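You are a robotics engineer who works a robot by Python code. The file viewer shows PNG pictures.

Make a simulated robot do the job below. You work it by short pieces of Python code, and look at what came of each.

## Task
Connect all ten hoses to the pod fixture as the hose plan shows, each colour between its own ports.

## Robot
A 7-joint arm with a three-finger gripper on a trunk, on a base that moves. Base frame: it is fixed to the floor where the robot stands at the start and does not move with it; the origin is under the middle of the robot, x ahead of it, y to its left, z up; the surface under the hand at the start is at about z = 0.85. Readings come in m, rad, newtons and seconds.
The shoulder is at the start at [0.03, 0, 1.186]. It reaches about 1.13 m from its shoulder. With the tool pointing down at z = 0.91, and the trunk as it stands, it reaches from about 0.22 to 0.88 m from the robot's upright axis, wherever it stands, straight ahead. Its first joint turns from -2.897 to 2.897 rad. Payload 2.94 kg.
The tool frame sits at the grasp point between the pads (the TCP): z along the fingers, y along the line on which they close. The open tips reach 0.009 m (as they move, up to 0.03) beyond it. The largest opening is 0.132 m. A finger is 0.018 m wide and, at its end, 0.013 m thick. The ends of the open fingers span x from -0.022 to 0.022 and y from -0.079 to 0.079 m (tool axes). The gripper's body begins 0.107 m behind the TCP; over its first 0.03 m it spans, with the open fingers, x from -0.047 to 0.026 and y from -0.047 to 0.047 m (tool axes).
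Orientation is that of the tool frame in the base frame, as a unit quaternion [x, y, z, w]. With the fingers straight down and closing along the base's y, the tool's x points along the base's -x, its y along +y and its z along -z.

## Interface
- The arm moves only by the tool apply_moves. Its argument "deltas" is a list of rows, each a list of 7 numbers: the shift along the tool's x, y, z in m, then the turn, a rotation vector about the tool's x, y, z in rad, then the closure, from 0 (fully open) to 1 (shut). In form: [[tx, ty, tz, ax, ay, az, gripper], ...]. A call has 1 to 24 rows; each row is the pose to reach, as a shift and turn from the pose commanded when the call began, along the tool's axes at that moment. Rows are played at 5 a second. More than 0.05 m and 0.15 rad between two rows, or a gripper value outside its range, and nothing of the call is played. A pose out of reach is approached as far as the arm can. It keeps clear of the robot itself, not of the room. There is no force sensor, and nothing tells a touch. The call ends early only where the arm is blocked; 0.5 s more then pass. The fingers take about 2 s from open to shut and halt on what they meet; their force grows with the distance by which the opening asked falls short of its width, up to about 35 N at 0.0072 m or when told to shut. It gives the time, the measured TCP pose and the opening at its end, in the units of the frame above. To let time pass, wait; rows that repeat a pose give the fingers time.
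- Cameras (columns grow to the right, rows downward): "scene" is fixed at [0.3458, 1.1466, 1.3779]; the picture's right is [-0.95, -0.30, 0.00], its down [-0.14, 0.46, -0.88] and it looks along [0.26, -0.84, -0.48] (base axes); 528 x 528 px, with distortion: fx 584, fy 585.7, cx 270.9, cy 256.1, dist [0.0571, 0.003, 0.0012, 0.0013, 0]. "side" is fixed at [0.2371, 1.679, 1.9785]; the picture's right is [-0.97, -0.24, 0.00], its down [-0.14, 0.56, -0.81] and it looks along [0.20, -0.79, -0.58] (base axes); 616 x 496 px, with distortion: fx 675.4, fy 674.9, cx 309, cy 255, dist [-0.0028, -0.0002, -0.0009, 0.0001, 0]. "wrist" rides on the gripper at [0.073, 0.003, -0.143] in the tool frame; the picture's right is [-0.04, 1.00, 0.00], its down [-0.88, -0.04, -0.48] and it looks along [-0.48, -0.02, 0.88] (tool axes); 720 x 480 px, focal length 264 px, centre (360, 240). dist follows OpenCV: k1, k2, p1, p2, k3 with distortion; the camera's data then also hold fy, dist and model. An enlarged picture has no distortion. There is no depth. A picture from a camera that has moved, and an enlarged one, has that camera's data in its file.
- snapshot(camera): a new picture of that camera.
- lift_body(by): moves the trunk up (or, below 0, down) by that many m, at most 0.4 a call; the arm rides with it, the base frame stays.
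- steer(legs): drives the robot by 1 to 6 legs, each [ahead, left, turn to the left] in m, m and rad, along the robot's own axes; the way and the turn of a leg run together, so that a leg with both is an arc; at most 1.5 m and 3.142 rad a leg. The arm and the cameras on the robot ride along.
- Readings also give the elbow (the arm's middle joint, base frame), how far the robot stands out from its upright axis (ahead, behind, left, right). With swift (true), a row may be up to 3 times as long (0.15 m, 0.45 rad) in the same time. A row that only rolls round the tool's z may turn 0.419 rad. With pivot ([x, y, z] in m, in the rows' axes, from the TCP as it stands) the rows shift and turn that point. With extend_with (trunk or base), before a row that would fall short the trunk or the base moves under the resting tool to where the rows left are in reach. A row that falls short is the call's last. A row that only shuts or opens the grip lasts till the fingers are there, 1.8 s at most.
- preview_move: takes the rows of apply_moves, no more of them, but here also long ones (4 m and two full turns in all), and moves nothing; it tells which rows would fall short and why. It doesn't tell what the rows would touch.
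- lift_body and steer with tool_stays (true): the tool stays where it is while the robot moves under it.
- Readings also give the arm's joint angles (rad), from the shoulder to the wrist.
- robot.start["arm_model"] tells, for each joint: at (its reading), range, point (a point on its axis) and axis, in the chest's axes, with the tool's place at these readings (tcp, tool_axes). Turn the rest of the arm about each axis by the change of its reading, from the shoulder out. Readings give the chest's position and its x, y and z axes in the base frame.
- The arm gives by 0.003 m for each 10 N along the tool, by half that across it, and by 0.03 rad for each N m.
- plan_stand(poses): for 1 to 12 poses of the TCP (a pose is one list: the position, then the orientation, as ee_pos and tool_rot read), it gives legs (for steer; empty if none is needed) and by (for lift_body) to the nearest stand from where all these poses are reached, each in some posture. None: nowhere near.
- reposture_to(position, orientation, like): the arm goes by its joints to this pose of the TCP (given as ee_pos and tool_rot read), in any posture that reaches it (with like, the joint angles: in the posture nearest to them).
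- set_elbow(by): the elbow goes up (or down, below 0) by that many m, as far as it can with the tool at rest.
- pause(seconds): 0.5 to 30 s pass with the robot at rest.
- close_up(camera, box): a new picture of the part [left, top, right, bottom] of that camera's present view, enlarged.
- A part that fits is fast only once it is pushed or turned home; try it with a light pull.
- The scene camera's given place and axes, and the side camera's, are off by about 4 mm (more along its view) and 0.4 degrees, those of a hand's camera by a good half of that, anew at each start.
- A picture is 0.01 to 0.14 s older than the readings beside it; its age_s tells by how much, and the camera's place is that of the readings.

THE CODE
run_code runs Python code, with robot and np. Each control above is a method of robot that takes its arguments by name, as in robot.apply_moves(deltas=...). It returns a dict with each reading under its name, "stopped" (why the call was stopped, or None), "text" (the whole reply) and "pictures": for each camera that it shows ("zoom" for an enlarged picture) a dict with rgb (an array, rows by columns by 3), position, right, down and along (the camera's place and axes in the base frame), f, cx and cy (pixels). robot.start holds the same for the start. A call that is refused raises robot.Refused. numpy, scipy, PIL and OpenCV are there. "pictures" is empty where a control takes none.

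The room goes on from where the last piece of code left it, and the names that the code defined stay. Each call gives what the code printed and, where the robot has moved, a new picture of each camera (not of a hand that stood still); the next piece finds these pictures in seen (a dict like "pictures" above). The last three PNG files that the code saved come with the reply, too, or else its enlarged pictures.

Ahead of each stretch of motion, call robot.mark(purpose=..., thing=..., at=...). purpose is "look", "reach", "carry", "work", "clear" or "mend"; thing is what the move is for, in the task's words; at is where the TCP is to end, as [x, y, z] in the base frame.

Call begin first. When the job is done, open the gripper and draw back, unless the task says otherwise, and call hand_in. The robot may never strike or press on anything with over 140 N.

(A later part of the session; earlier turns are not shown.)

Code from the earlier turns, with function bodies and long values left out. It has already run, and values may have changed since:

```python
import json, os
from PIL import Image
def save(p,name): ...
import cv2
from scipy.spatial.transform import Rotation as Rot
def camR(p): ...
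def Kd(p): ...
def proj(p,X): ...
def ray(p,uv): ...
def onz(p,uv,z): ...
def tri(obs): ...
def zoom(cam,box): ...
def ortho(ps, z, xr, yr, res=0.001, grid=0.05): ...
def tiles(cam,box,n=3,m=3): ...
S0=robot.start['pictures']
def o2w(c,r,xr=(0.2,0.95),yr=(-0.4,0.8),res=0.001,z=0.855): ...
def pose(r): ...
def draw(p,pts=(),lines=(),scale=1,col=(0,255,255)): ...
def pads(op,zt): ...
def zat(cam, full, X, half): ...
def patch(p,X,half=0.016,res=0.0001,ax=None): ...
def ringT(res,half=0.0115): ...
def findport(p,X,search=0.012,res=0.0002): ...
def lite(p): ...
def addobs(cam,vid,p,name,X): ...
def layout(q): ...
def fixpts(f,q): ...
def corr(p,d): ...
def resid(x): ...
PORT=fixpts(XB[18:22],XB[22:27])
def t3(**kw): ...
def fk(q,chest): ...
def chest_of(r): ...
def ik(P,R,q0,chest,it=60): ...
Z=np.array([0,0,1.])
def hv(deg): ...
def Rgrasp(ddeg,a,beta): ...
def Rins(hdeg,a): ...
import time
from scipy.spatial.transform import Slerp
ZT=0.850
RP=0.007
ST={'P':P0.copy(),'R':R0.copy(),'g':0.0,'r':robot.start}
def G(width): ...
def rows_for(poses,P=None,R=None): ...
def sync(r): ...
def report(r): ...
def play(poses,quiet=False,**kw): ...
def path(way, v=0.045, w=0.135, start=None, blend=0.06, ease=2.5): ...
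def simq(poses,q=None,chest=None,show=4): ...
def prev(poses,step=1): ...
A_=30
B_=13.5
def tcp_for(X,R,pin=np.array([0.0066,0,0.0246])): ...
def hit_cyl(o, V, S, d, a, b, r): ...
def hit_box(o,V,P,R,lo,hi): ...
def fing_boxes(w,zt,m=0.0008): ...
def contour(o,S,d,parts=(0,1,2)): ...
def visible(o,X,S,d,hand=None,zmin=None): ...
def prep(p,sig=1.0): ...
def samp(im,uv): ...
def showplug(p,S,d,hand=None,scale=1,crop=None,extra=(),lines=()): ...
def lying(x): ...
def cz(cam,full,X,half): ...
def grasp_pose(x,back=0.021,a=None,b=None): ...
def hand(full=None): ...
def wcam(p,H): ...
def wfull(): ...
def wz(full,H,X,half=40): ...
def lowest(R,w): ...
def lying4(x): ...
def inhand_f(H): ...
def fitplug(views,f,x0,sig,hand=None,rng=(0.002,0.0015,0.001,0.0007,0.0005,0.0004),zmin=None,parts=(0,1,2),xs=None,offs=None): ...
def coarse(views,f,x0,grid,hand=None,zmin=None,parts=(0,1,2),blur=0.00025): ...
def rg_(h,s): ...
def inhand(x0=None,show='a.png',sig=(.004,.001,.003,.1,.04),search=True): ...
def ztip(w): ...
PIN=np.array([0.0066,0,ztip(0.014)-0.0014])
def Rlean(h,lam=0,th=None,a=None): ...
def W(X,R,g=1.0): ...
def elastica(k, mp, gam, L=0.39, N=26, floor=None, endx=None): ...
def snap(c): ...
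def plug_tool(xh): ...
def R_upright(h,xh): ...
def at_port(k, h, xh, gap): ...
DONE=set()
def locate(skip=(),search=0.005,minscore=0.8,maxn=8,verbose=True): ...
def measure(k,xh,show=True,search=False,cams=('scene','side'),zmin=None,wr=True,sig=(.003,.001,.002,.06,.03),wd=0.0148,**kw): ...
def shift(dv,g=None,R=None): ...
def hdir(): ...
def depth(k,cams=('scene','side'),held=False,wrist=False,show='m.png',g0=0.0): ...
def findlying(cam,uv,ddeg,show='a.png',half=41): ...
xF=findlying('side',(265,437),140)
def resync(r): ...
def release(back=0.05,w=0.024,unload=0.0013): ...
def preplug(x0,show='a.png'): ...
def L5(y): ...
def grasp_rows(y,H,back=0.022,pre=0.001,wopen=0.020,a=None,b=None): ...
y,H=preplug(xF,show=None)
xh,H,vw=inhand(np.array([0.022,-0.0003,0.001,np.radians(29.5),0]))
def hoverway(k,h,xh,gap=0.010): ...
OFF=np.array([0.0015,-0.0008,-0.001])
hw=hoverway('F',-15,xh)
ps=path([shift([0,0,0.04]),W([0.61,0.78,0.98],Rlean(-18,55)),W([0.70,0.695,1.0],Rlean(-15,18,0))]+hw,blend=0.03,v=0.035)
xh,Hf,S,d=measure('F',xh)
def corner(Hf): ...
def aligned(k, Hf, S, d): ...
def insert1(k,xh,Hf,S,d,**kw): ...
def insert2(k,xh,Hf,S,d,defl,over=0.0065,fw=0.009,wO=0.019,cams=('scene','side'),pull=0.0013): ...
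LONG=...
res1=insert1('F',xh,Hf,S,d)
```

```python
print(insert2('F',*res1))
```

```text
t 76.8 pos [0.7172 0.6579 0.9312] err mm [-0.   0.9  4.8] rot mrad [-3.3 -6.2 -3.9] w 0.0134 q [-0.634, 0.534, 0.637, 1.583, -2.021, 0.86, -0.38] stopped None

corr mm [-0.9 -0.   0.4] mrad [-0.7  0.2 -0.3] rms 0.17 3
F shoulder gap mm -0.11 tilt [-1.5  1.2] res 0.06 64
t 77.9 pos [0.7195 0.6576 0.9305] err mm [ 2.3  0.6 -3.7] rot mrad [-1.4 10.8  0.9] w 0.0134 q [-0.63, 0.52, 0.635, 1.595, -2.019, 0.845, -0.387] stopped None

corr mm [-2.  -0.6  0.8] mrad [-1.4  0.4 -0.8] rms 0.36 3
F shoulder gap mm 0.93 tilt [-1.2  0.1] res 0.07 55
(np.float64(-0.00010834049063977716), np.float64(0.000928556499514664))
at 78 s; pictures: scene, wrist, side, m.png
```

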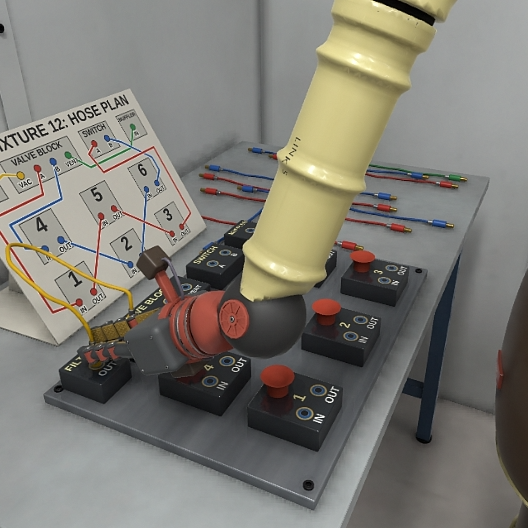

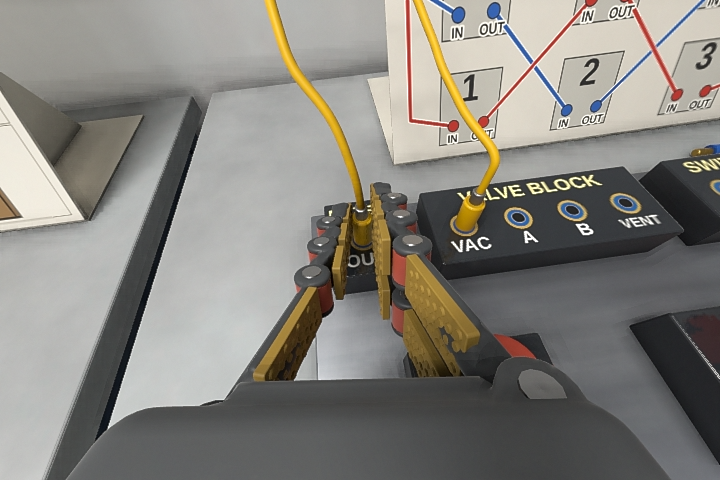

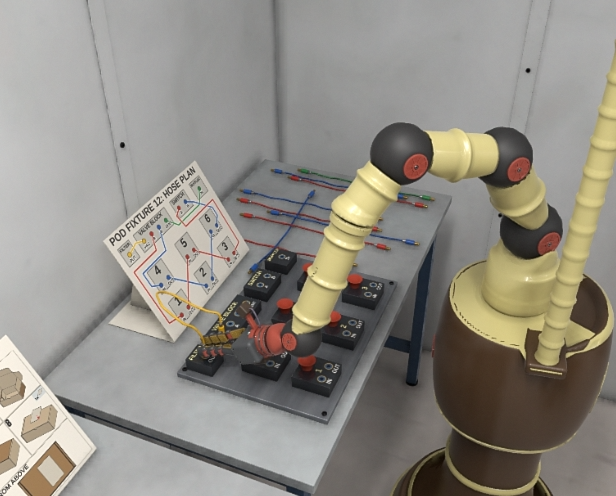

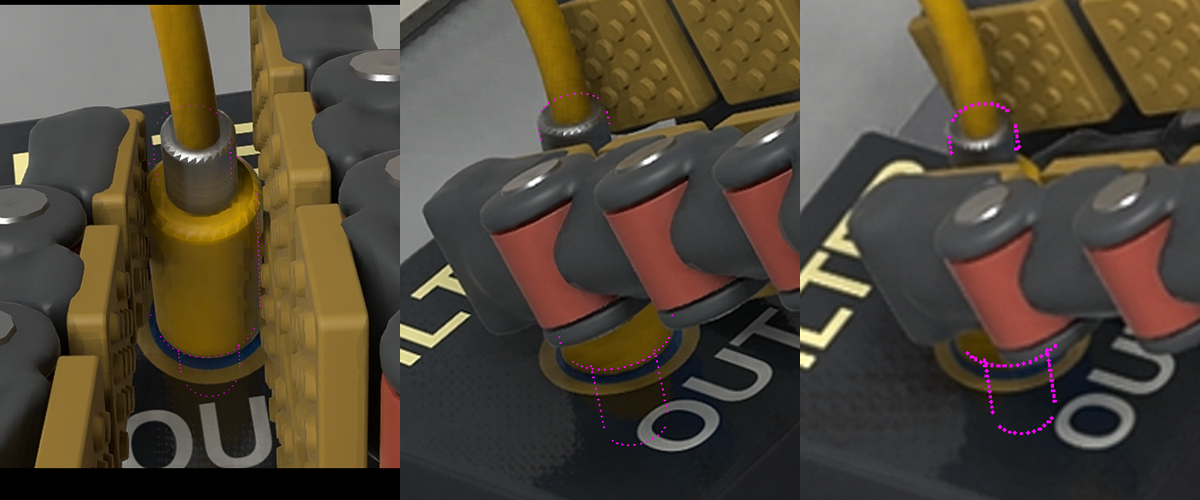

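```python
DONE.add('F')
xB=findlying('side',proj(S0['side'],o2w(839,177))[0],-7,show=None)
Pg,Rg=grasp_pose(xB,0.022)
rows,st,wb=release(unload=0.0025)
gO=G(0.026)
e_=W([0.63,0.66,1.04],Rlean(-25,15),gO)
way=[W([0.60,0.45,1.13],Rlean(-85,55),gO),W([0.66,0.12,1.07],Rlean(-160,82),gO),(Pg-0.11*Rg[:,2],Rg,gO),(Pg-0.04*Rg[:,2],Rg,gO)]
ps=path([wb,e_]+way,start=st,blend=0.05); simq(ps); prev(ps,2)
def go_next(rows,ps,ncl,what_clear,what_next,Pg):
    robot.mark(purpose='clear',thing=what_clear,at=[float(v) for v in ps[ncl-1][0]]); play(rows+ps[:ncl])
    robot.mark(purpose='reach',thing=what_next,at=[float(v) for v in Pg]); return play(ps[ncl:])
r=go_next(rows,ps,5,'yellow plug in FILTER OUT','blue hose, first plug',Pg)
y,H=preplug(xB)
depth('F')
```

```text
plug [ 0.7701 -0.0377] 2.0 res 0.00 144
0 [0.7101 0.6589 0.9364] [-0.64  0.51  0.64  1.6  -2.02  0.86 -0.38] 
4 [0.6133 0.666  1.0492] [-0.73  0.28  0.39  1.85 -1.3   0.75 -0.89] 
8 [0.605  0.5807 1.0965] [-0.53  0.22  0.23  1.87 -0.71  0.76 -1.2 ] 
12 [0.6008 0.4916 1.1394] [-0.25  0.21  0.14  1.82 -0.23  0.94 -1.43] 
16 [0.613  0.377  1.1411] [ 0.06  0.22  0.13  1.8   0.02  0.93 -1.41] 
20 [0.6349 0.2478 1.1187] [ 0.35  0.28  0.15  1.77  0.24  0.81 -1.35] 
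24 [0.6572 0.1179 1.0934] [ 0.58  0.4   0.16  1.66  0.47  0.74 -1.26] 
28 [ 0.69   -0.0253  1.0027] [ 0.77  0.74  0.15  1.35  0.7   0.81 -1.3 ] 
32 [ 0.7344 -0.0531  0.9157] [ 0.77  0.97  0.14  1.16  0.78  0.8  -1.27] 
every row is in reach
t 81.3 pos [0.6137 0.6666 1.0489] err mm [ 0.4  0.6 -0.3] rot mrad [ 4.1  0.4 -0.5] w 0.0257 q [-0.737, 0.276, 0.403, 1.84, -1.302, 0.745, -0.887] stopped None
t 84.8 pos [0.6251 0.3129 1.1293] err mm [ 1.2  0.5 -0.6] rot mrad [-0.5  1.3 -1.3] w 0.0257 q [0.199, 0.211, 0.187, 1.77, 0.115, 0.866, -1.368] stopped None
t 88.8 pos [ 0.7348 -0.0516  0.915 ] err mm [ 0.4  1.5 -0.7] rot mrad [ 0.6  0.5 -2.6] w 0.0257 q [0.759, 0.908, 0.232, 1.136, 0.784, 0.787, -1.274] stopped None
plug [ 0.7699 -0.0375] -2.1 moved mm [-0.2  0.2] dz 0.3 mm, incline -0.4 deg res 0.07 75
F shoulder gap mm 0.55 tilt [-1.5 -0.7] res 0.01 127
at 89 s; pictures: scene, wrist, side, a.png, m.png
```

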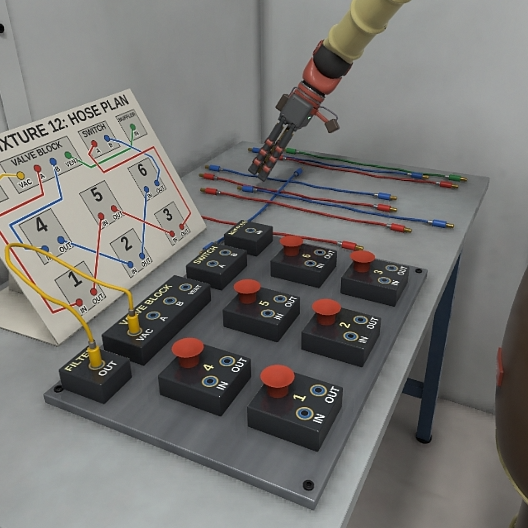

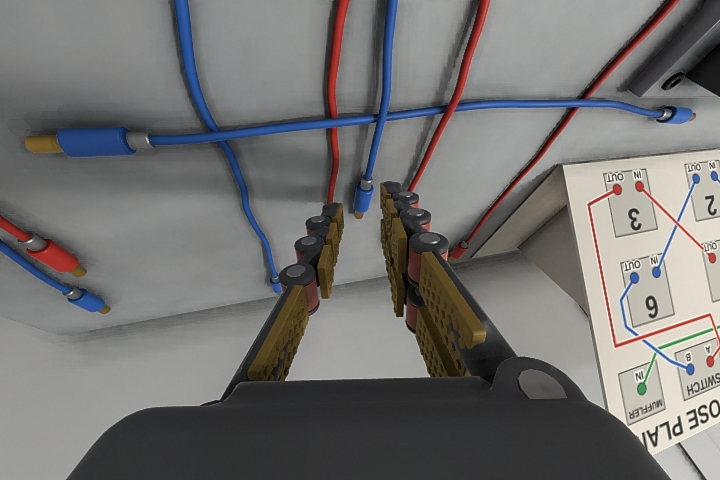

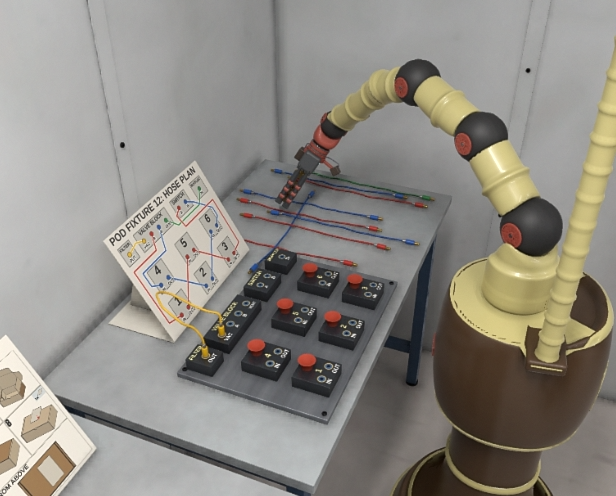

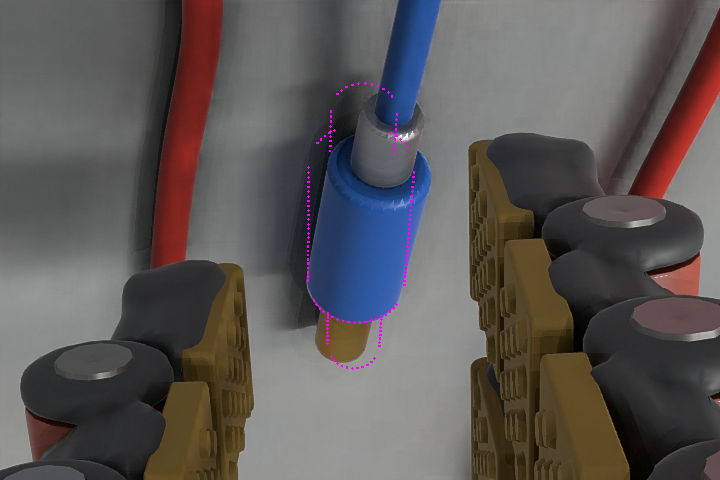

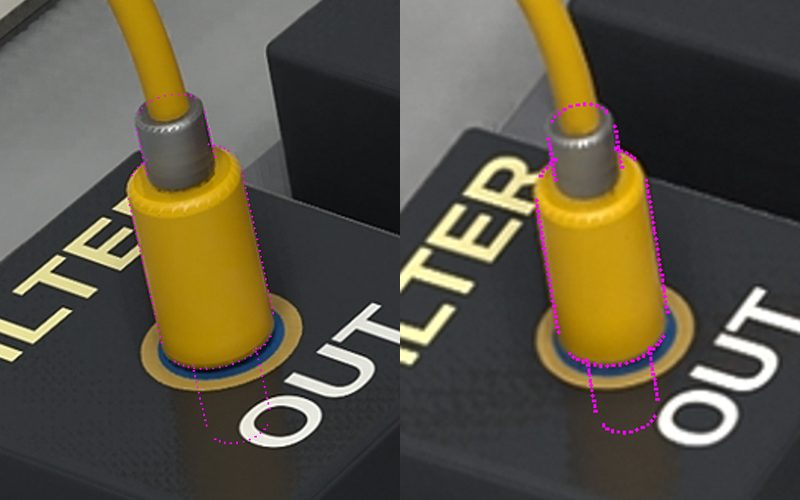

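```python
def preplug(x0,show='a.png',cams=(),wide=False):
    x0=np.r_[x0,0,0][:5]
    f,H=wfull(); S,d=L5(x0); vw=wz(f,H,S-0.01*d); hd=(H[0],H[1],ST['r']['grip_width'],0.029)
    xs=coarse([vw],L5,x0,[rg_(.004,.0013),rg_(.004,.001),rg_(.25 if wide else .1,.05),[0],[0]],hand=hd,blur=0.0006)
    xs=coarse([vw],L5,xs,[rg_(.003,.001),rg_(.001,.001),rg_(.04,.04),[0],rg_(.15,.05)],hand=hd,blur=0.0004)
    y,e5,n5=fitplug([vw],L5,xs,[.005,.005,.2,.003,.15],hand=hd,rng=(0.0012,0.001,0.0007,0.0005,0.0004))
    print('plug',y[:2],np.degrees(y[2]).round(1),'moved mm',np.round((y[:2]-x0[:2])*1e3,1),'dz %.1f mm, incline %.1f deg res %.2f'%(y[3]*1e3,np.degrees(y[4]),e5),n5)
    ims=[np.array(showplug(vw,*L5(y),hand=hd))]
    for c in cams:
        v=cz(c,robot.snapshot(camera=c)['pictures'][c],S,44 if c=='scene' else 41); ims.append(np.array(showplug(v,*L5(y)))[:480])
    if show: Image.fromarray(np.hstack(ims)).save(show)
    return y,H
y,H=preplug(xB,cams=('scene',),wide=True)
f,H=wfull(); ortho([wz(f,H,L5(y)[0],70)],0.8525,(0.72,0.82),(-0.09,0.01),0.00015,grid=0.01).save('b.png')
```

```text
plug [ 0.7709 -0.0365] -7.6 moved mm [0.8 1.2] dz 0.3 mm, incline 3.9 deg res 0.00 130
at 89 s; pictures: a.png, b.png
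```

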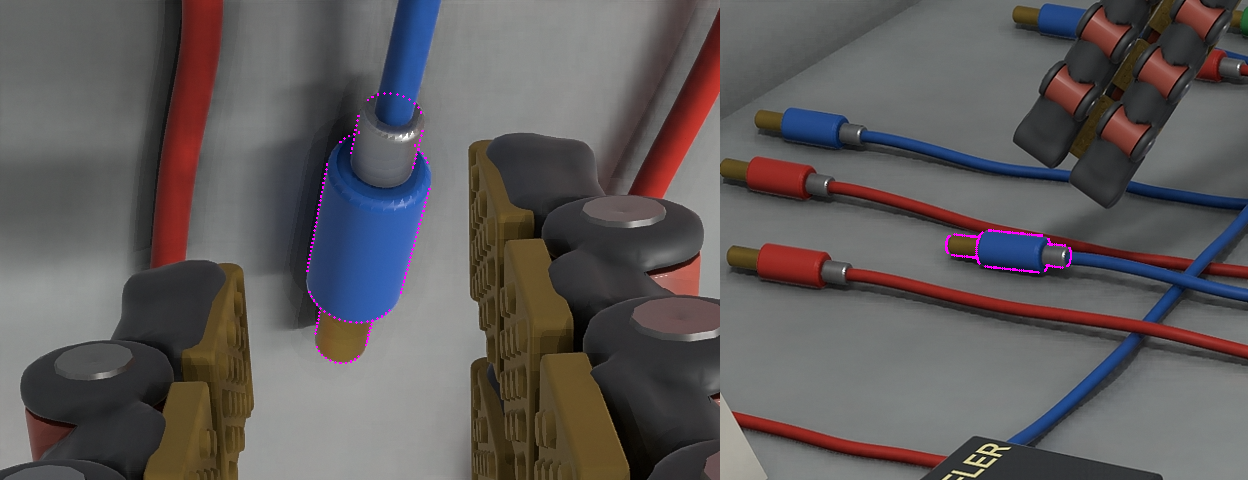

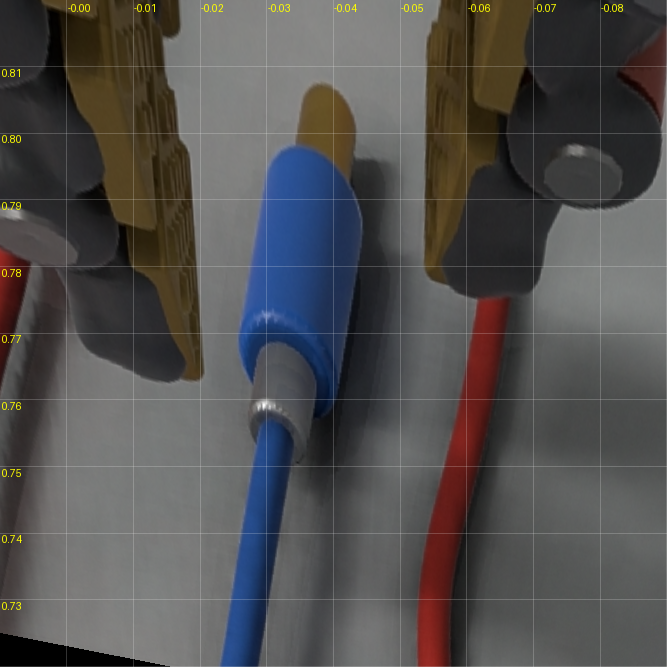

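```python
def grasp_rows(y,H,back=0.022,pre=0.0007,wopen=0.020,a=None,b=None,ztab=None):
    inc=y[4]; a=(a or A_)+np.degrees(inc); Rg=Rgrasp(np.degrees(y[2]),a,B_ if b is None else b)
    S,d=L5(y); Pg=S-back*d-Rg@PIN
    ztab=ZT+y[3]-0.013*abs(np.sin(inc)) if ztab is None else ztab
    off=ST['P']-H[0]; n=Rg@np.array([np.sin(np.radians(A_)),0,np.cos(np.radians(A_))])
    sink=min(Pg[2]+lowest(Rg,0.014)-ztab,0.004); Pg=Pg+n*sink/abs(n[2])
    up=max(ztab+0.0002-(Pg[2]+lowest(Rg,wopen)),0)
    P1=Pg+off+Z*up; P2=Pg+off-Z*pre; print('sink %.1f up %.1f'%(sink*1e3,up*1e3))
    ps=path([(P1-0.015*Rg[:,2],Rg,G(wopen)),(P1,Rg,G(wopen))],v=0.016,blend=0.01,ease=1.5)
    return ps+[(P2,Rg,G(0.012)),(P2,Rg,1.0)]
r=play(grasp_rows(y,H,wopen=0.019))
XH0=np.array([0.0215,-0.0003,0.001,np.radians(29.5),0])
xh,H,vw=inhand(XH0)
```

```text
sink 0.6 up 0.4
t 90.7 pos [ 0.7526 -0.0397  0.8839] err mm [0.  0.8 2.2] rot mrad [ 9.3 -2.9  3.1] w 0.014 q [0.726, 0.88, 0.319, 1.182, 1.021, 0.599, -1.346] stopped None
in hand mm [21.73 -0.32  0.48] deg [36.9 -1.2] res 0.061 92 sd [1.  0.  0.7 7.9 2.3]
at 91 s; pictures: scene, wrist, side, a.png
```

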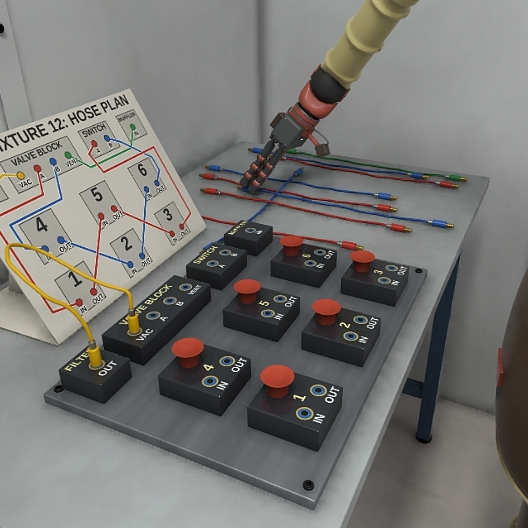

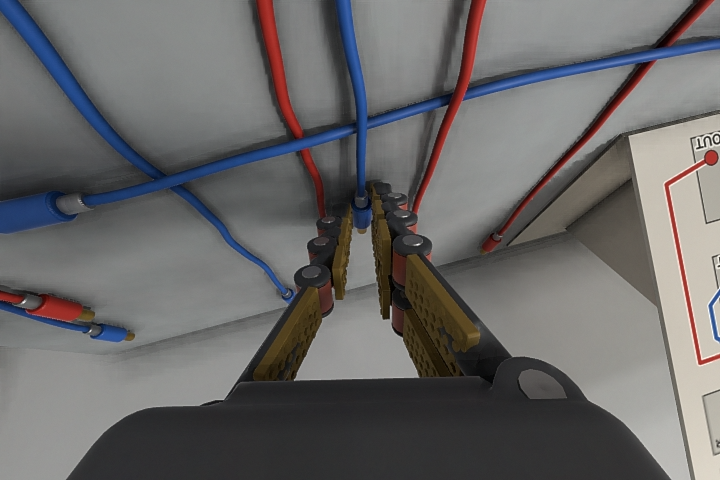

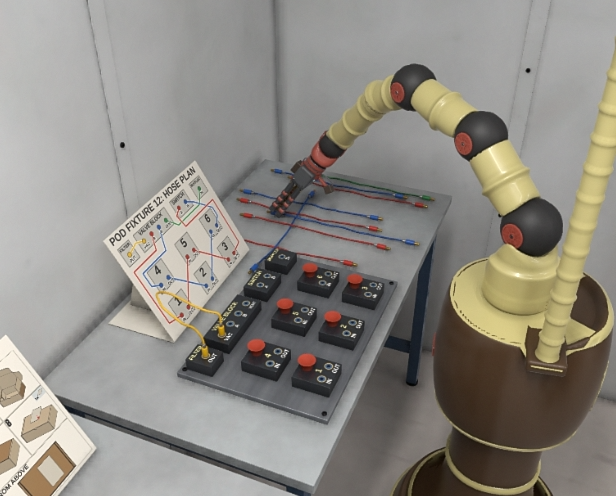

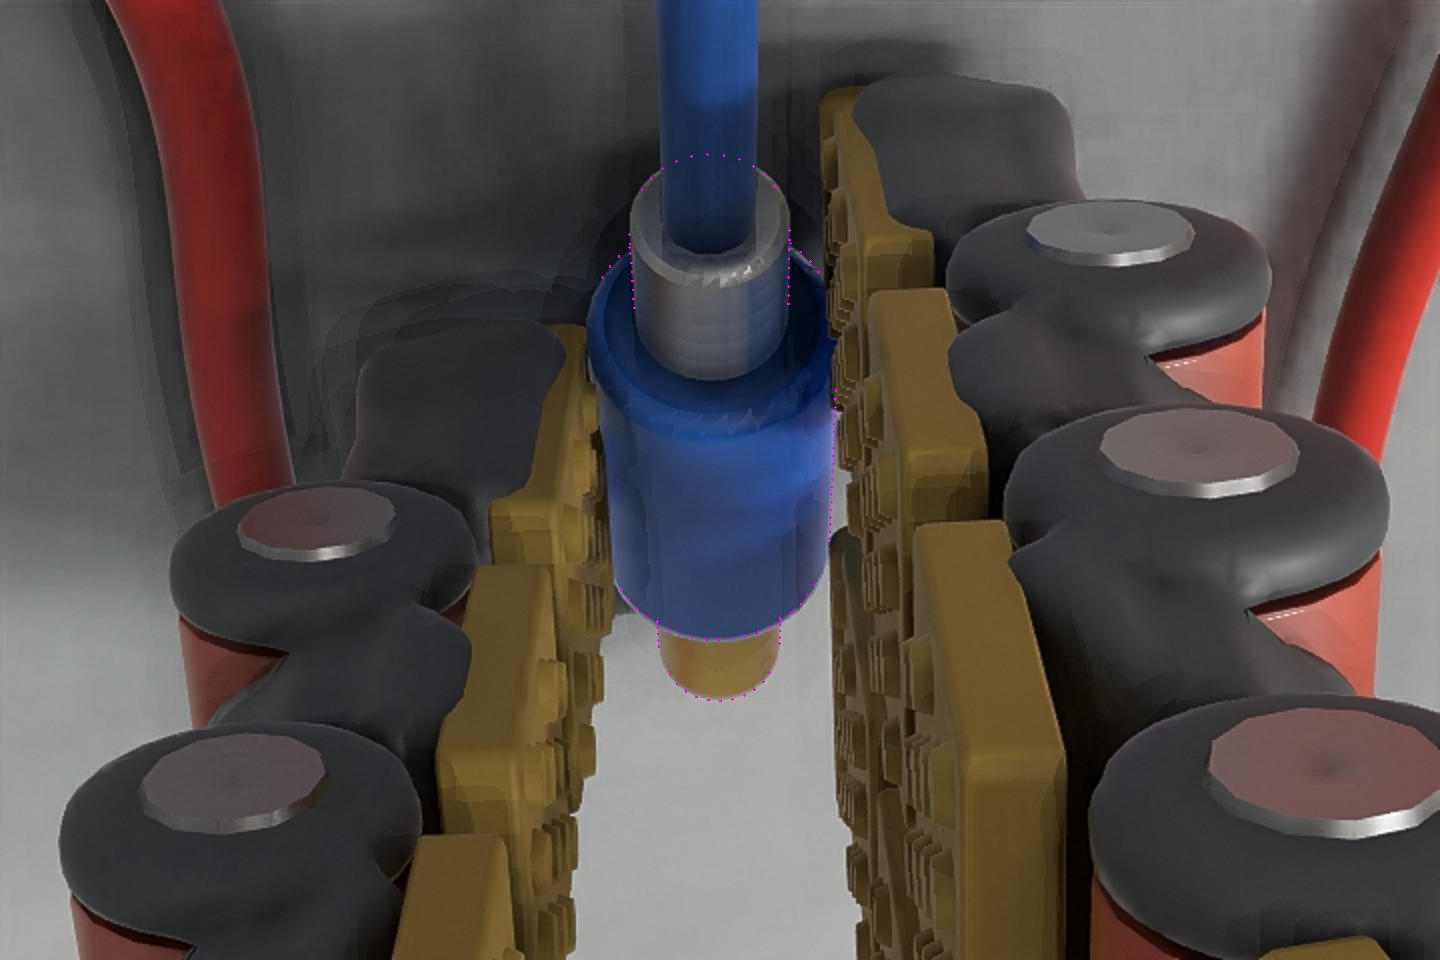

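```python
def grasp_rows(y,H,back=0.022,pre=0.0007,wopen=0.020,a=None,b=None,ztab=None):
    inc=y[4]; a=(a or A_); Rg=Rgrasp(np.degrees(y[2]),a,B_ if b is None else b)
    S,d=L5(y); Pg=S-back*d-Rg@PIN
    ztab=ZT+y[3]-0.013*abs(np.sin(inc)) if ztab is None else ztab
    off=ST['P']-H[0]; ah=np.radians(a)+inc; n=Rg@np.array([np.sin(ah),0,np.cos(ah)])
    sink=min(Pg[2]+lowest(Rg,0.014)-ztab,0.004); Pg=Pg+n*sink/abs(n[2])
    up=max(ztab+0.0002-(Pg[2]+lowest(Rg,wopen)),0)
    P1=Pg+off+Z*up; P2=Pg+off-Z*pre; print('sink %.1f up %.1f'%(sink*1e3,up*1e3))
    ps=path([(P1-0.015*Rg[:,2],Rg,G(wopen)),(P1,Rg,G(wopen))],v=0.016,blend=0.01,ease=1.5)
    return ps+[(P2,Rg,G(0.012)),(P2,Rg,1.0)]
robot.mark(purpose='carry',thing='blue hose to pod 2 IN',at=[float(v) for v in at_port('2I',-45,xh,0)[0]])
way=[shift([-0.005,0,0.04]),W([0.66,0.0,1.08],Rlean(190,88)),W([0.53,0.09,1.26],Rlean(225,80)),W([0.49,0.25,1.36],Rlean(270,65)),W([0.52,0.56,1.34],Rlean(322,42,-20)),W([0.595,0.735,1.28],Rlean(330,30,55))]
ps=path(way,ease=5,blend=0.05,v=0.04,w=0.125); simq(ps); prev(ps,2)
r=play(ps)
```

```text
0 [ 0.7521 -0.0405  0.8857] [ 0.72  0.88  0.31  1.18  1.01  0.59 -1.33] 
4 [ 0.7212 -0.0294  0.9736] [ 0.73  0.7   0.29  1.32  0.86  0.63 -1.29] 
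8 [0.6492 0.0027 1.1116] [ 0.73  0.42  0.24  1.51  0.57  0.76 -1.31] 
12 [0.5653 0.0617 1.2331] [ 0.75  0.23  0.16  1.57  0.42  1.13 -1.53] 
16 [0.5153 0.1441 1.3202] [ 0.64  0.09  0.09  1.59  0.27  1.38 -1.75] 
20 [0.4927 0.2447 1.3795] [ 0.4  -0.01  0.04  1.61  0.1   1.53 -1.92] 
24 [0.498  0.3808 1.3765] [-0.03 -0.08  0.05  1.68 -0.11  1.48 -1.93] 
28 [0.507  0.5215 1.3656] [-0.46 -0.02  0.06  1.66 -0.33  1.48 -1.93] 
32 [0.5376 0.6477 1.3303] [-0.8   0.16  0.11  1.58 -0.68  1.48 -1.78] 
36 [0.5707 0.7392 1.2923] [-0.97  0.38  0.16  1.47 -0.99  1.54 -1.67] 
38 [0.575  0.7511 1.2874] [-0.98  0.41  0.17  1.45 -1.03  1.55 -1.66] 
would fall short: row 17, 18, 19, 20 (row 17: joint 3, 7 at its end (1 is at the shoulder); short by 0.017 m and 1.501 rad; another posture of the arm reaches the last pose; with extend_with the robot looks for a place from which the rows are in reach)
t 95.9 pos [0.4966 0.2193 1.3663] err mm [-1.5  0.1  1. ] rot mrad [ 2.1 -2.5  0.8] w 0.014 q [0.476, -0.01, 0.098, 1.58, 0.145, 1.499, -1.894] stopped None
t 100.2 pos [0.576  0.7531 1.2881] err mm [1.  2.  0.7] rot mrad [-0.5  1.8 -5.9] w 0.014 q [-0.977, 0.356, 0.236, 1.428, -1.031, 1.548, -1.665] stopped None
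at 100 s; pictures: scene, wrist, side
```

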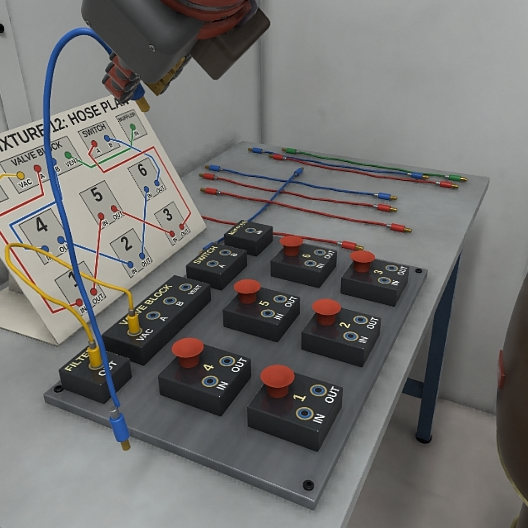

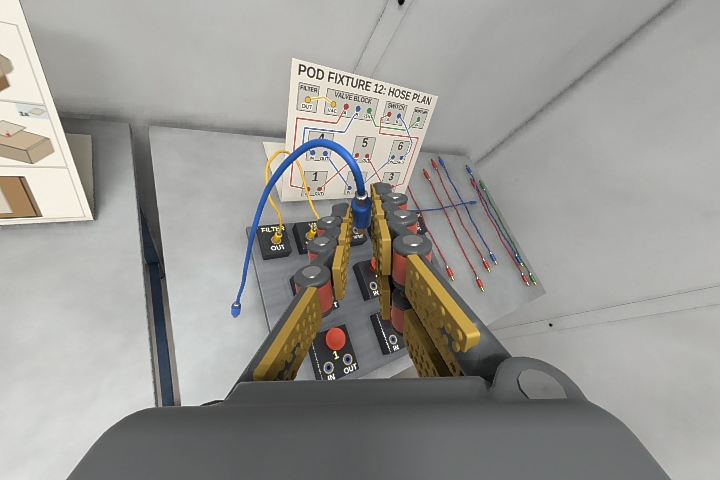

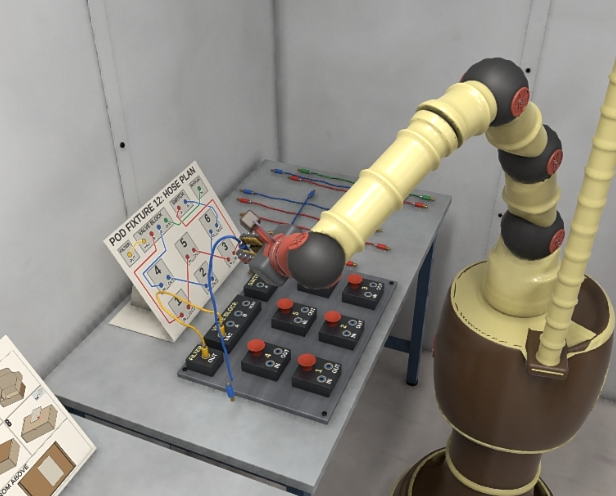

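```python
f,H=wfull(); sc=snap('scene'); sd=snap('side')
Xf,e=tri([(sc,(120,428)),(f,(236,309))]); print('free body',Xf,e, onz(sd,(231,391),Xf[2]))
pin=H[0]+H[1]@PIN; print(pin)
xh,H,vw=inhand(xh,show=None)
def laydown(Xf,pin,Rcur,tipxy,k,h,xh,th,gap=0.010):
    dxy=np.r_[np.array(tipxy)-Xf[:2],0]; zt=pin[2]-(Xf[2]-0.028-ZT)
    p1=pin+dxy; p1[2]=zt+0.025; p2=p1.copy(); p2[2]=zt-0.008
    hw=hoverway(k,h,xh,gap); pe=hw[0][0]+hw[0][1]@PIN
    sl=Slerp([0,1],Rot.from_matrix([Rcur,hw[0][1]]))
    def mid(t,tz): p=p2+(pe-p2)*t; p[2]=p2[2]+(pe[2]-p2[2])*tz; return W(p,sl(t).as_matrix())
    return [W(p1,Rcur),W(p2,Rcur),mid(0.33,0.2),mid(0.75,0.66)]+hw
way=laydown(Xf,pin,ST['R'],(0.632,0.787),'2I',-45,xh,55)
ps=path(way,ease=4,blend=0.04,v=0.03); simq(ps); prev(ps,2)
```

```text
free body [0.6225 0.7762 0.9386] [0.0003889442207593159, 0.00038894422075929074] [0.6252 0.7787 0.9386]
[0.5947 0.7371 1.2799]
in hand mm [21.69 -0.3   0.42] deg [36.3 -1.7] res 0.055 92 sd [1.  0.  0.7 7.8 2.3]
0 [0.5758 0.7522 1.2841] [-0.97  0.36  0.24  1.43 -1.03  1.53 -1.66] 
4 [0.5767 0.7531 1.2137] [-0.97  0.4   0.3   1.46 -1.04  1.46 -1.53] 
8 [0.5216 0.6717 1.1588] [-0.96  0.2   0.43  1.73 -1.04  1.32 -1.18] 
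12 [0.4737 0.6008 1.0838] [-0.94  0.09  0.57  1.93 -1.09  1.17 -0.82] 
16 [0.4293 0.5351 1.0023] [-0.92  0.04  0.74  2.05 -1.21  1.02 -0.43] 
20 [0.4191 0.5199 0.9525] [-0.91  0.09  0.84  2.02 -1.3   0.97 -0.25] 
every row is in reach
at 107 s; pictures: scene, wrist, side, 446_zoom.png
```

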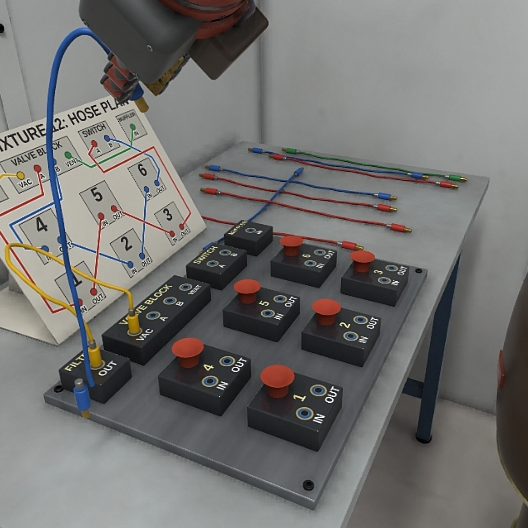

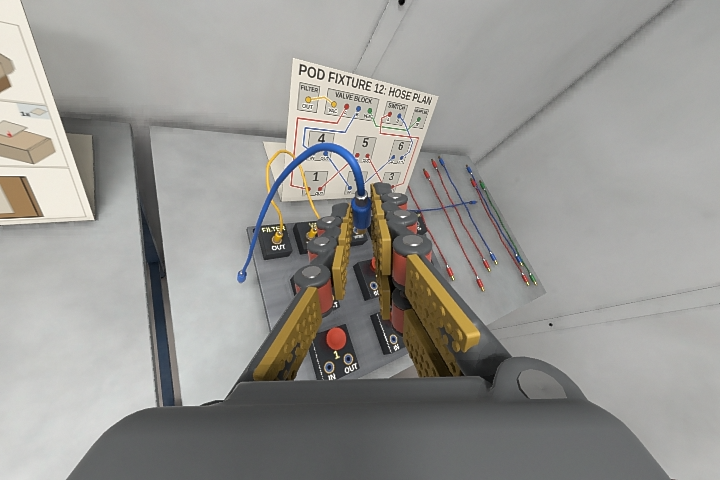

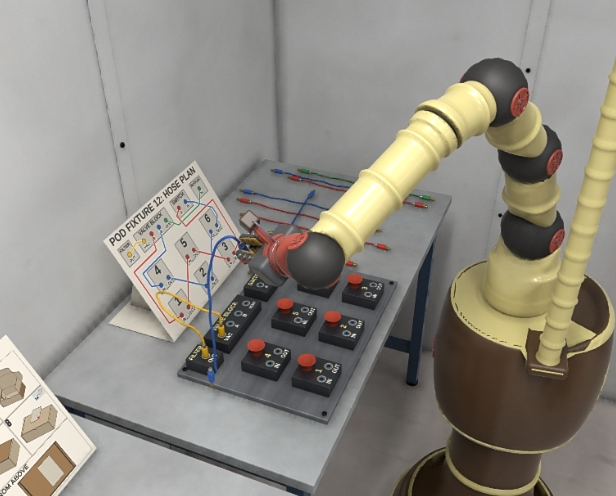

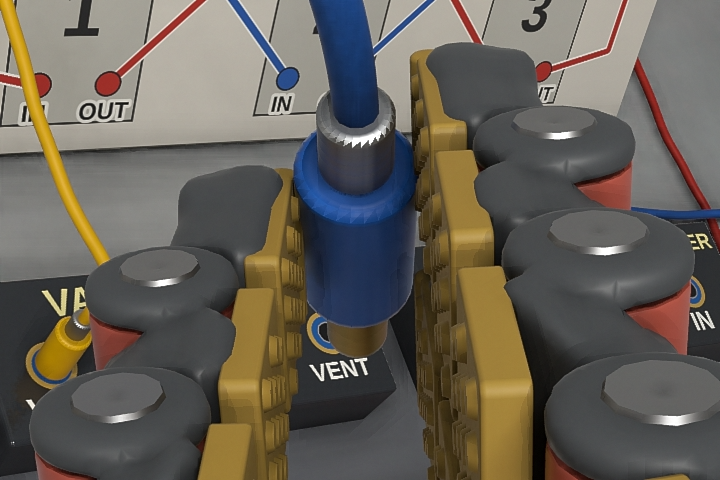

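```python
def colmask(im,c):
    h=cv2.cvtColor(im,cv2.COLOR_RGB2HSV).astype(int); H_,S_,V_=h[...,0],h[...,1],h[...,2]
    if c=='blue': return (H_>98)&(H_<120)&(S_>130)&(V_>60)
    if c=='red': return ((H_<6)|(H_>172))&(S_>150)&(V_>60)
    if c=='green': return (H_>50)&(H_<85)&(S_>100)&(V_>45)
def swing(c,roi,z,n=12,cam='scene',dt=0.0):
    out=[];ims=[]
    for i in range(n):
        p=snap(cam); l,t,r_,b=roi; m=colmask(p['rgb'][t:b,l:r_],c).astype(np.uint8); m=cv2.morphologyEx(m,cv2.MORPH_OPEN,np.ones((6,6) if cam=='scene' else (4,4),np.uint8))
        ims.append(p['rgb'][t:b,l:r_]); k,lab,stt,cen=cv2.connectedComponentsWithStats(m)
        if k>1: j=1+stt[1:,4].argmax(); out.append(onz(p,cen[j]+[l+.5,t+.5],z))
        time.sleep(dt)
    out=np.array(out); print(np.round(out[:,:2],3).tolist()); print('mean',out.mean(0),'half range',np.ptp(out,axis=0)/2)
    Image.fromarray(np.hstack(ims)).save('a.png'); return out
o=swing('blue',(30,360,150,480),0.9386)
```

```text
[[0.676, 0.782], [0.681, 0.78], [0.683, 0.773], [0.677, 0.763], [0.672, 0.759], [0.66, 0.751], [0.654, 0.75], [0.645, 0.751], [0.643, 0.753], [0.644, 0.761], [0.646, 0.766], [0.656, 0.775]]
mean [0.6615 0.7638 0.9386] half range [0.02   0.0163 0.    ]
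at 112 s; pictures: a.png
```

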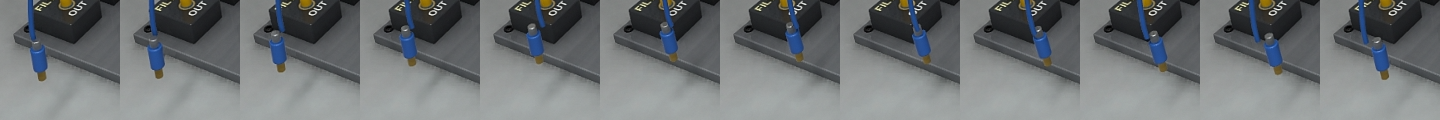

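```python
way=laydown(np.array([0.662,0.765,0.9386]),pin,ST['R'],(0.635,0.79),'2I',-45,xh,55)
ps=path(way,ease=4,blend=0.04,v=0.03)
r=play(ps)
xh,Hf,S,d=measure('2I',xh)
```

```text
t 119.8 pos [0.4217 0.5198 0.9524] err mm [ 2.6 -0.1 -0.1] rot mrad [-2.1  1.7 -0.3] w 0.014 q [-0.92, 0.089, 0.841, 2.019, -1.283, 0.977, -0.264] stopped None
2I [ 2.2 -0.6] 0.56; 2O [5. 5.] 0.15; 1O [ 2.2 -1.5] 0.96; 5I [ 1.5 -0.8] 0.92; 5O [ 1.6 -0.7] 0.55; 3I [ 2.1 -0.3] 0.95; 1I [ 2.2 -1.9] 0.96; 4O [ 1.1 -1.6] 0.66; 
corr mm [-2.6  0.9  1.2] mrad [ 2.8 -0.2  1.8] rms 0.48 4
in hand [22.1 -0.3  0.6] [36.4 -1.4] res 0.01 231 | tip-port mm [-0.25 -0.23  9.76] tilt deg [-0.3 -0.1]
at 120 s; pictures: scene, wrist, side, m.png
```

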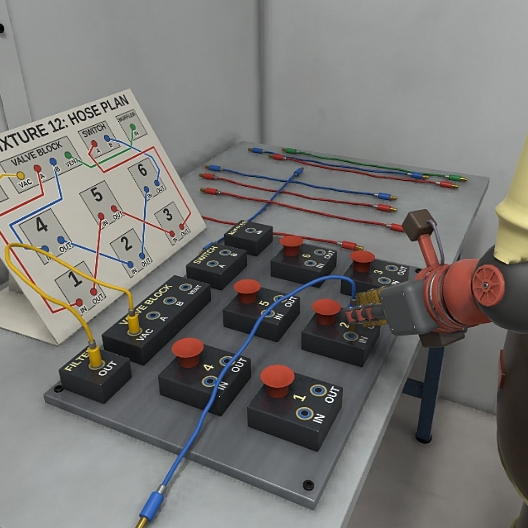

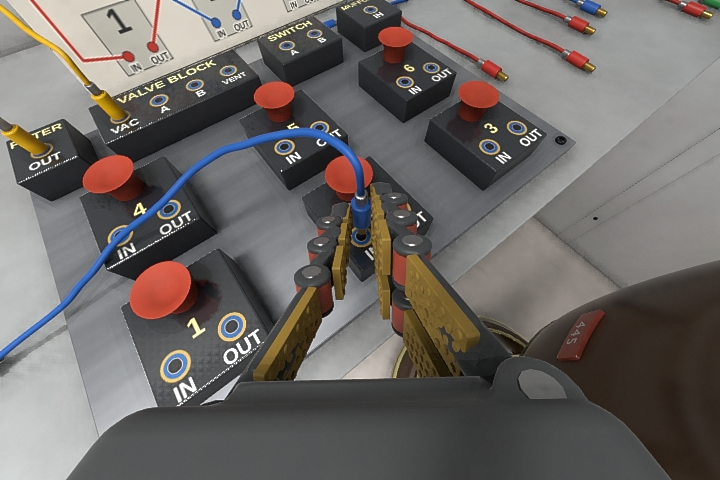

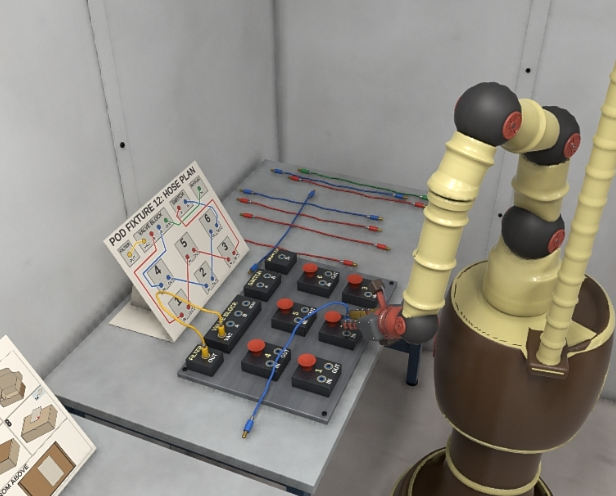

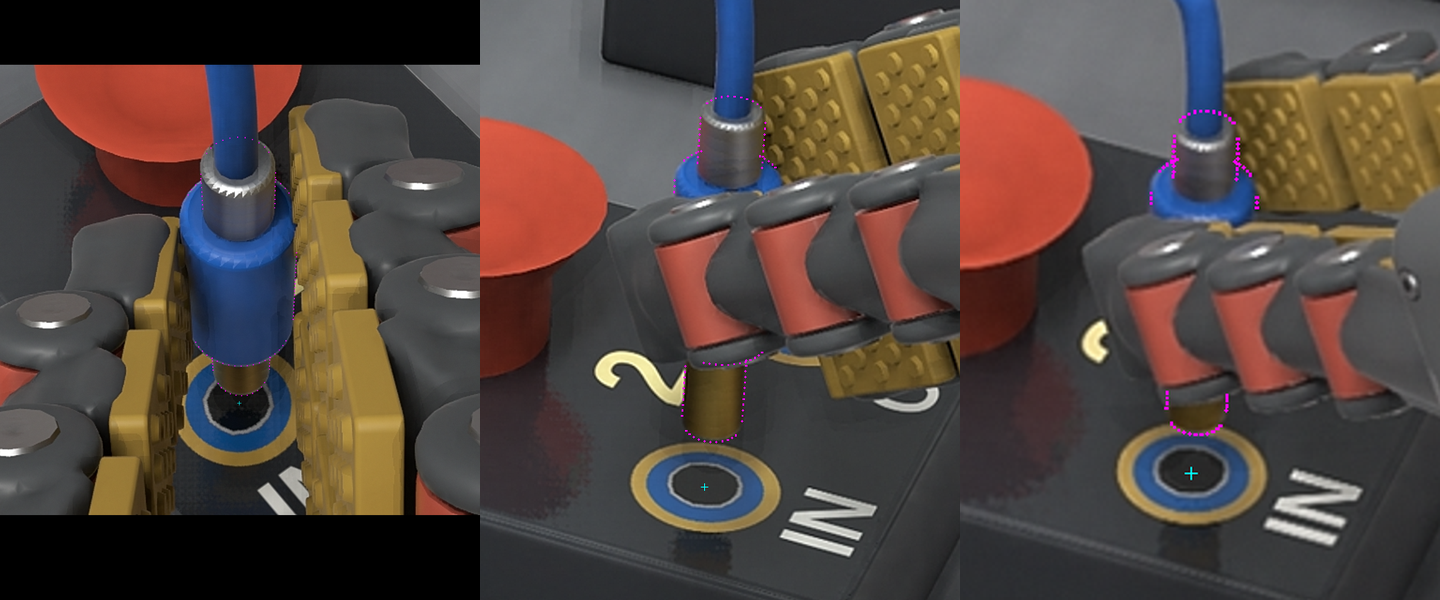

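```python
def insert2(k,xh,Hf,S,d,defl,over=0.006,fw=0.008,wO=0.019,cams=('scene','side'),pull=0.0014):
    base=Hf[0][2]-ST['P'][2]-defl
    rem=S[2]-0.897-0.0003; up=max(rem+0.0028-corner(Hf),0); h=hdir(); gO=G(wO); u=Z*defl; dv=Z*up+h*fw
    play([shift(u,gO),shift(u+dv,gO),shift(u+dv,1.0)]+[shift(u+dv-Z*z,1.0) for z in np.linspace(0,rem+over,5)[1:]])
    return check(k,base,cams,pull)
def check(k,base,cams=('scene','side'),pull=0.0014):
    g1=depth(k,held=True,show=None,cams=cams); H1=depth.Hf; df=H1[0][2]-ST['P'][2]-base
    print('pressed: arm gives %.1f mm, finger corner %.1f mm'%(df*1e3,corner(H1)*1e3))
    play([shift(Z*df*0.6),shift(Z*(df+pull))])
    g2=depth(k,held=True,cams=cams); H2=depth.Hf; ST['pull']=-(H2[0][2]-ST['P'][2]-base)
    print('pulled: arm gives %.1f mm, hand rose %.1f mm'%(ST['pull']*1e3,(H2[0][2]-H1[0][2])*1e3)); return g1,g2
_depth=depth
def depth(k,cams=('scene','side'),held=False,wrist=False,show='m.png',g0=0.0005):
    views=[]; hd=None; X=PORT[k]+Z*0.02
    if held or wrist:
        Hf,f=locate(verbose=False); depth.Hf=Hf; hd=(Hf[0],Hf[1],max(ST['r']['grip_width'],0.0148),0.028)
        views.append(wcam(zat('wrist',f,X,40),Hf))
    for c in cams: views.append(cz(c,robot.snapshot(camera=c)['pictures'][c],X,44 if c=='scene' else 41))
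    def F(x):
        d=np.array([x[3],x[4],-1.]); d/=np.linalg.norm(d); return PORT[k]+np.array([x[1],x[2],x[0]]),d
    x0=np.array([g0,-0.0001,0,0,0]); zmin=0.897+0.012
    xs=coarse(views,F,x0,[np.arange(-0.001,0.004,0.0005),[0],[0],rg_(.04,.02),rg_(.04,.02)],hand=hd,zmin=zmin,parts=(0,2))
    x,e,n=fitplug(views,F,x0,[.003,.0002,.0002,.03,.03],hand=hd,xs=xs,rng=(0.0007,0.0005,0.0004),zmin=zmin,parts=(0,2))
    print(k,'shoulder gap mm %.2f'%(x[0]*1e3),'tilt',np.round(np.degrees(x[3:]),1),'res %.2f'%e,n)
    if show:
        ims=[]; S,d=F(x)
        for p in views:
            I=showplug(p,S,d,hand=hd,scale=2); u,v=proj(p,S-0.014*d)[0]*2; hh=0.032*p['f']/((S-p['position'])@p['along'])*2
            ims.append(np.array(I.crop((int(u-hh*.8),int(v-hh),int(u+hh*.8),int(v+hh))).resize((320,400),Image.LANCZOS)))
        Image.fromarray(np.hstack(ims)).save(show)
    return x[0]
res1=insert1('2I',xh,Hf,S,d); os.replace('m.png','m1.png')
insert2('2I',*res1)
```

```text
t 121.1 pos [0.4202 0.5202 0.938 ] err mm [1.2 0.2 0.8] rot mrad [-3.1 -3.8 -1.9] w 0.014 q [-0.923, 0.117, 0.871, 1.993, -1.306, 0.976, -0.216] stopped None

corr mm [-2.4  0.9  1.9] mrad [2.6 0.3 1.9] rms 0.47 5
in hand [21.7 -0.3  0.6] [35.3 -1.5] res 0.01 171 | tip-port mm [-0.47  0.67 -4.  ] tilt deg [-0.4  0.7]
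t 122.2 pos [0.4187 0.5211 0.9324] err mm [-0.3  1.1  3.2] rot mrad [-7.2 -6.9 -1. ] w 0.014 q [-0.925, 0.136, 0.88, 1.977, -1.311, 0.979, -0.204] stopped None

corr mm [-1.6  0.1  1.1] mrad [ 2.  -0.5  1.5] rms 0.3 5
in hand [21.8 -0.3  0.6] [35.  -1.3] res 0.01 149 | tip-port mm [-0.64  0.73 -9.97] tilt deg [-0.5  0.5]
deflection mm 3.5 corner 2.8
t 124.7 pos [0.4253 0.5163 0.9336] err mm [0.7 2.  6.8] rot mrad [-10.5  -7.6  -5.7] w 0.014 q [-0.904, 0.136, 0.883, 1.974, -1.328, 0.981, -0.204] stopped None

corr mm [-2.1 -0.   1.5] mrad [ 2.  -1.1  2.3] rms 0.4 5
2I shoulder gap mm 0.07 tilt [0.3 1.1] res 0.02 61
pressed: arm gives 6.3 mm, finger corner 3.1 mm
t 125.7 pos [0.4243 0.5155 0.9332] err mm [-0.3  1.2 -1.2] rot mrad [ 2.6  0.6 -0.7] w 0.014 q [-0.899, 0.119, 0.881, 1.99, -1.333, 0.963, -0.208] stopped None

corr mm [-1.5 -0.   1. ] mrad [ 2.6 -0.4  1.6] rms 0.32 5
2I shoulder gap mm 0.09 tilt [-0.7  2. ] res 0.02 60
pulled: arm gives 1.0 mm, hand rose 0.4 mm
at 126 s; pictures: scene, wrist, side, m1.png, m.png
```

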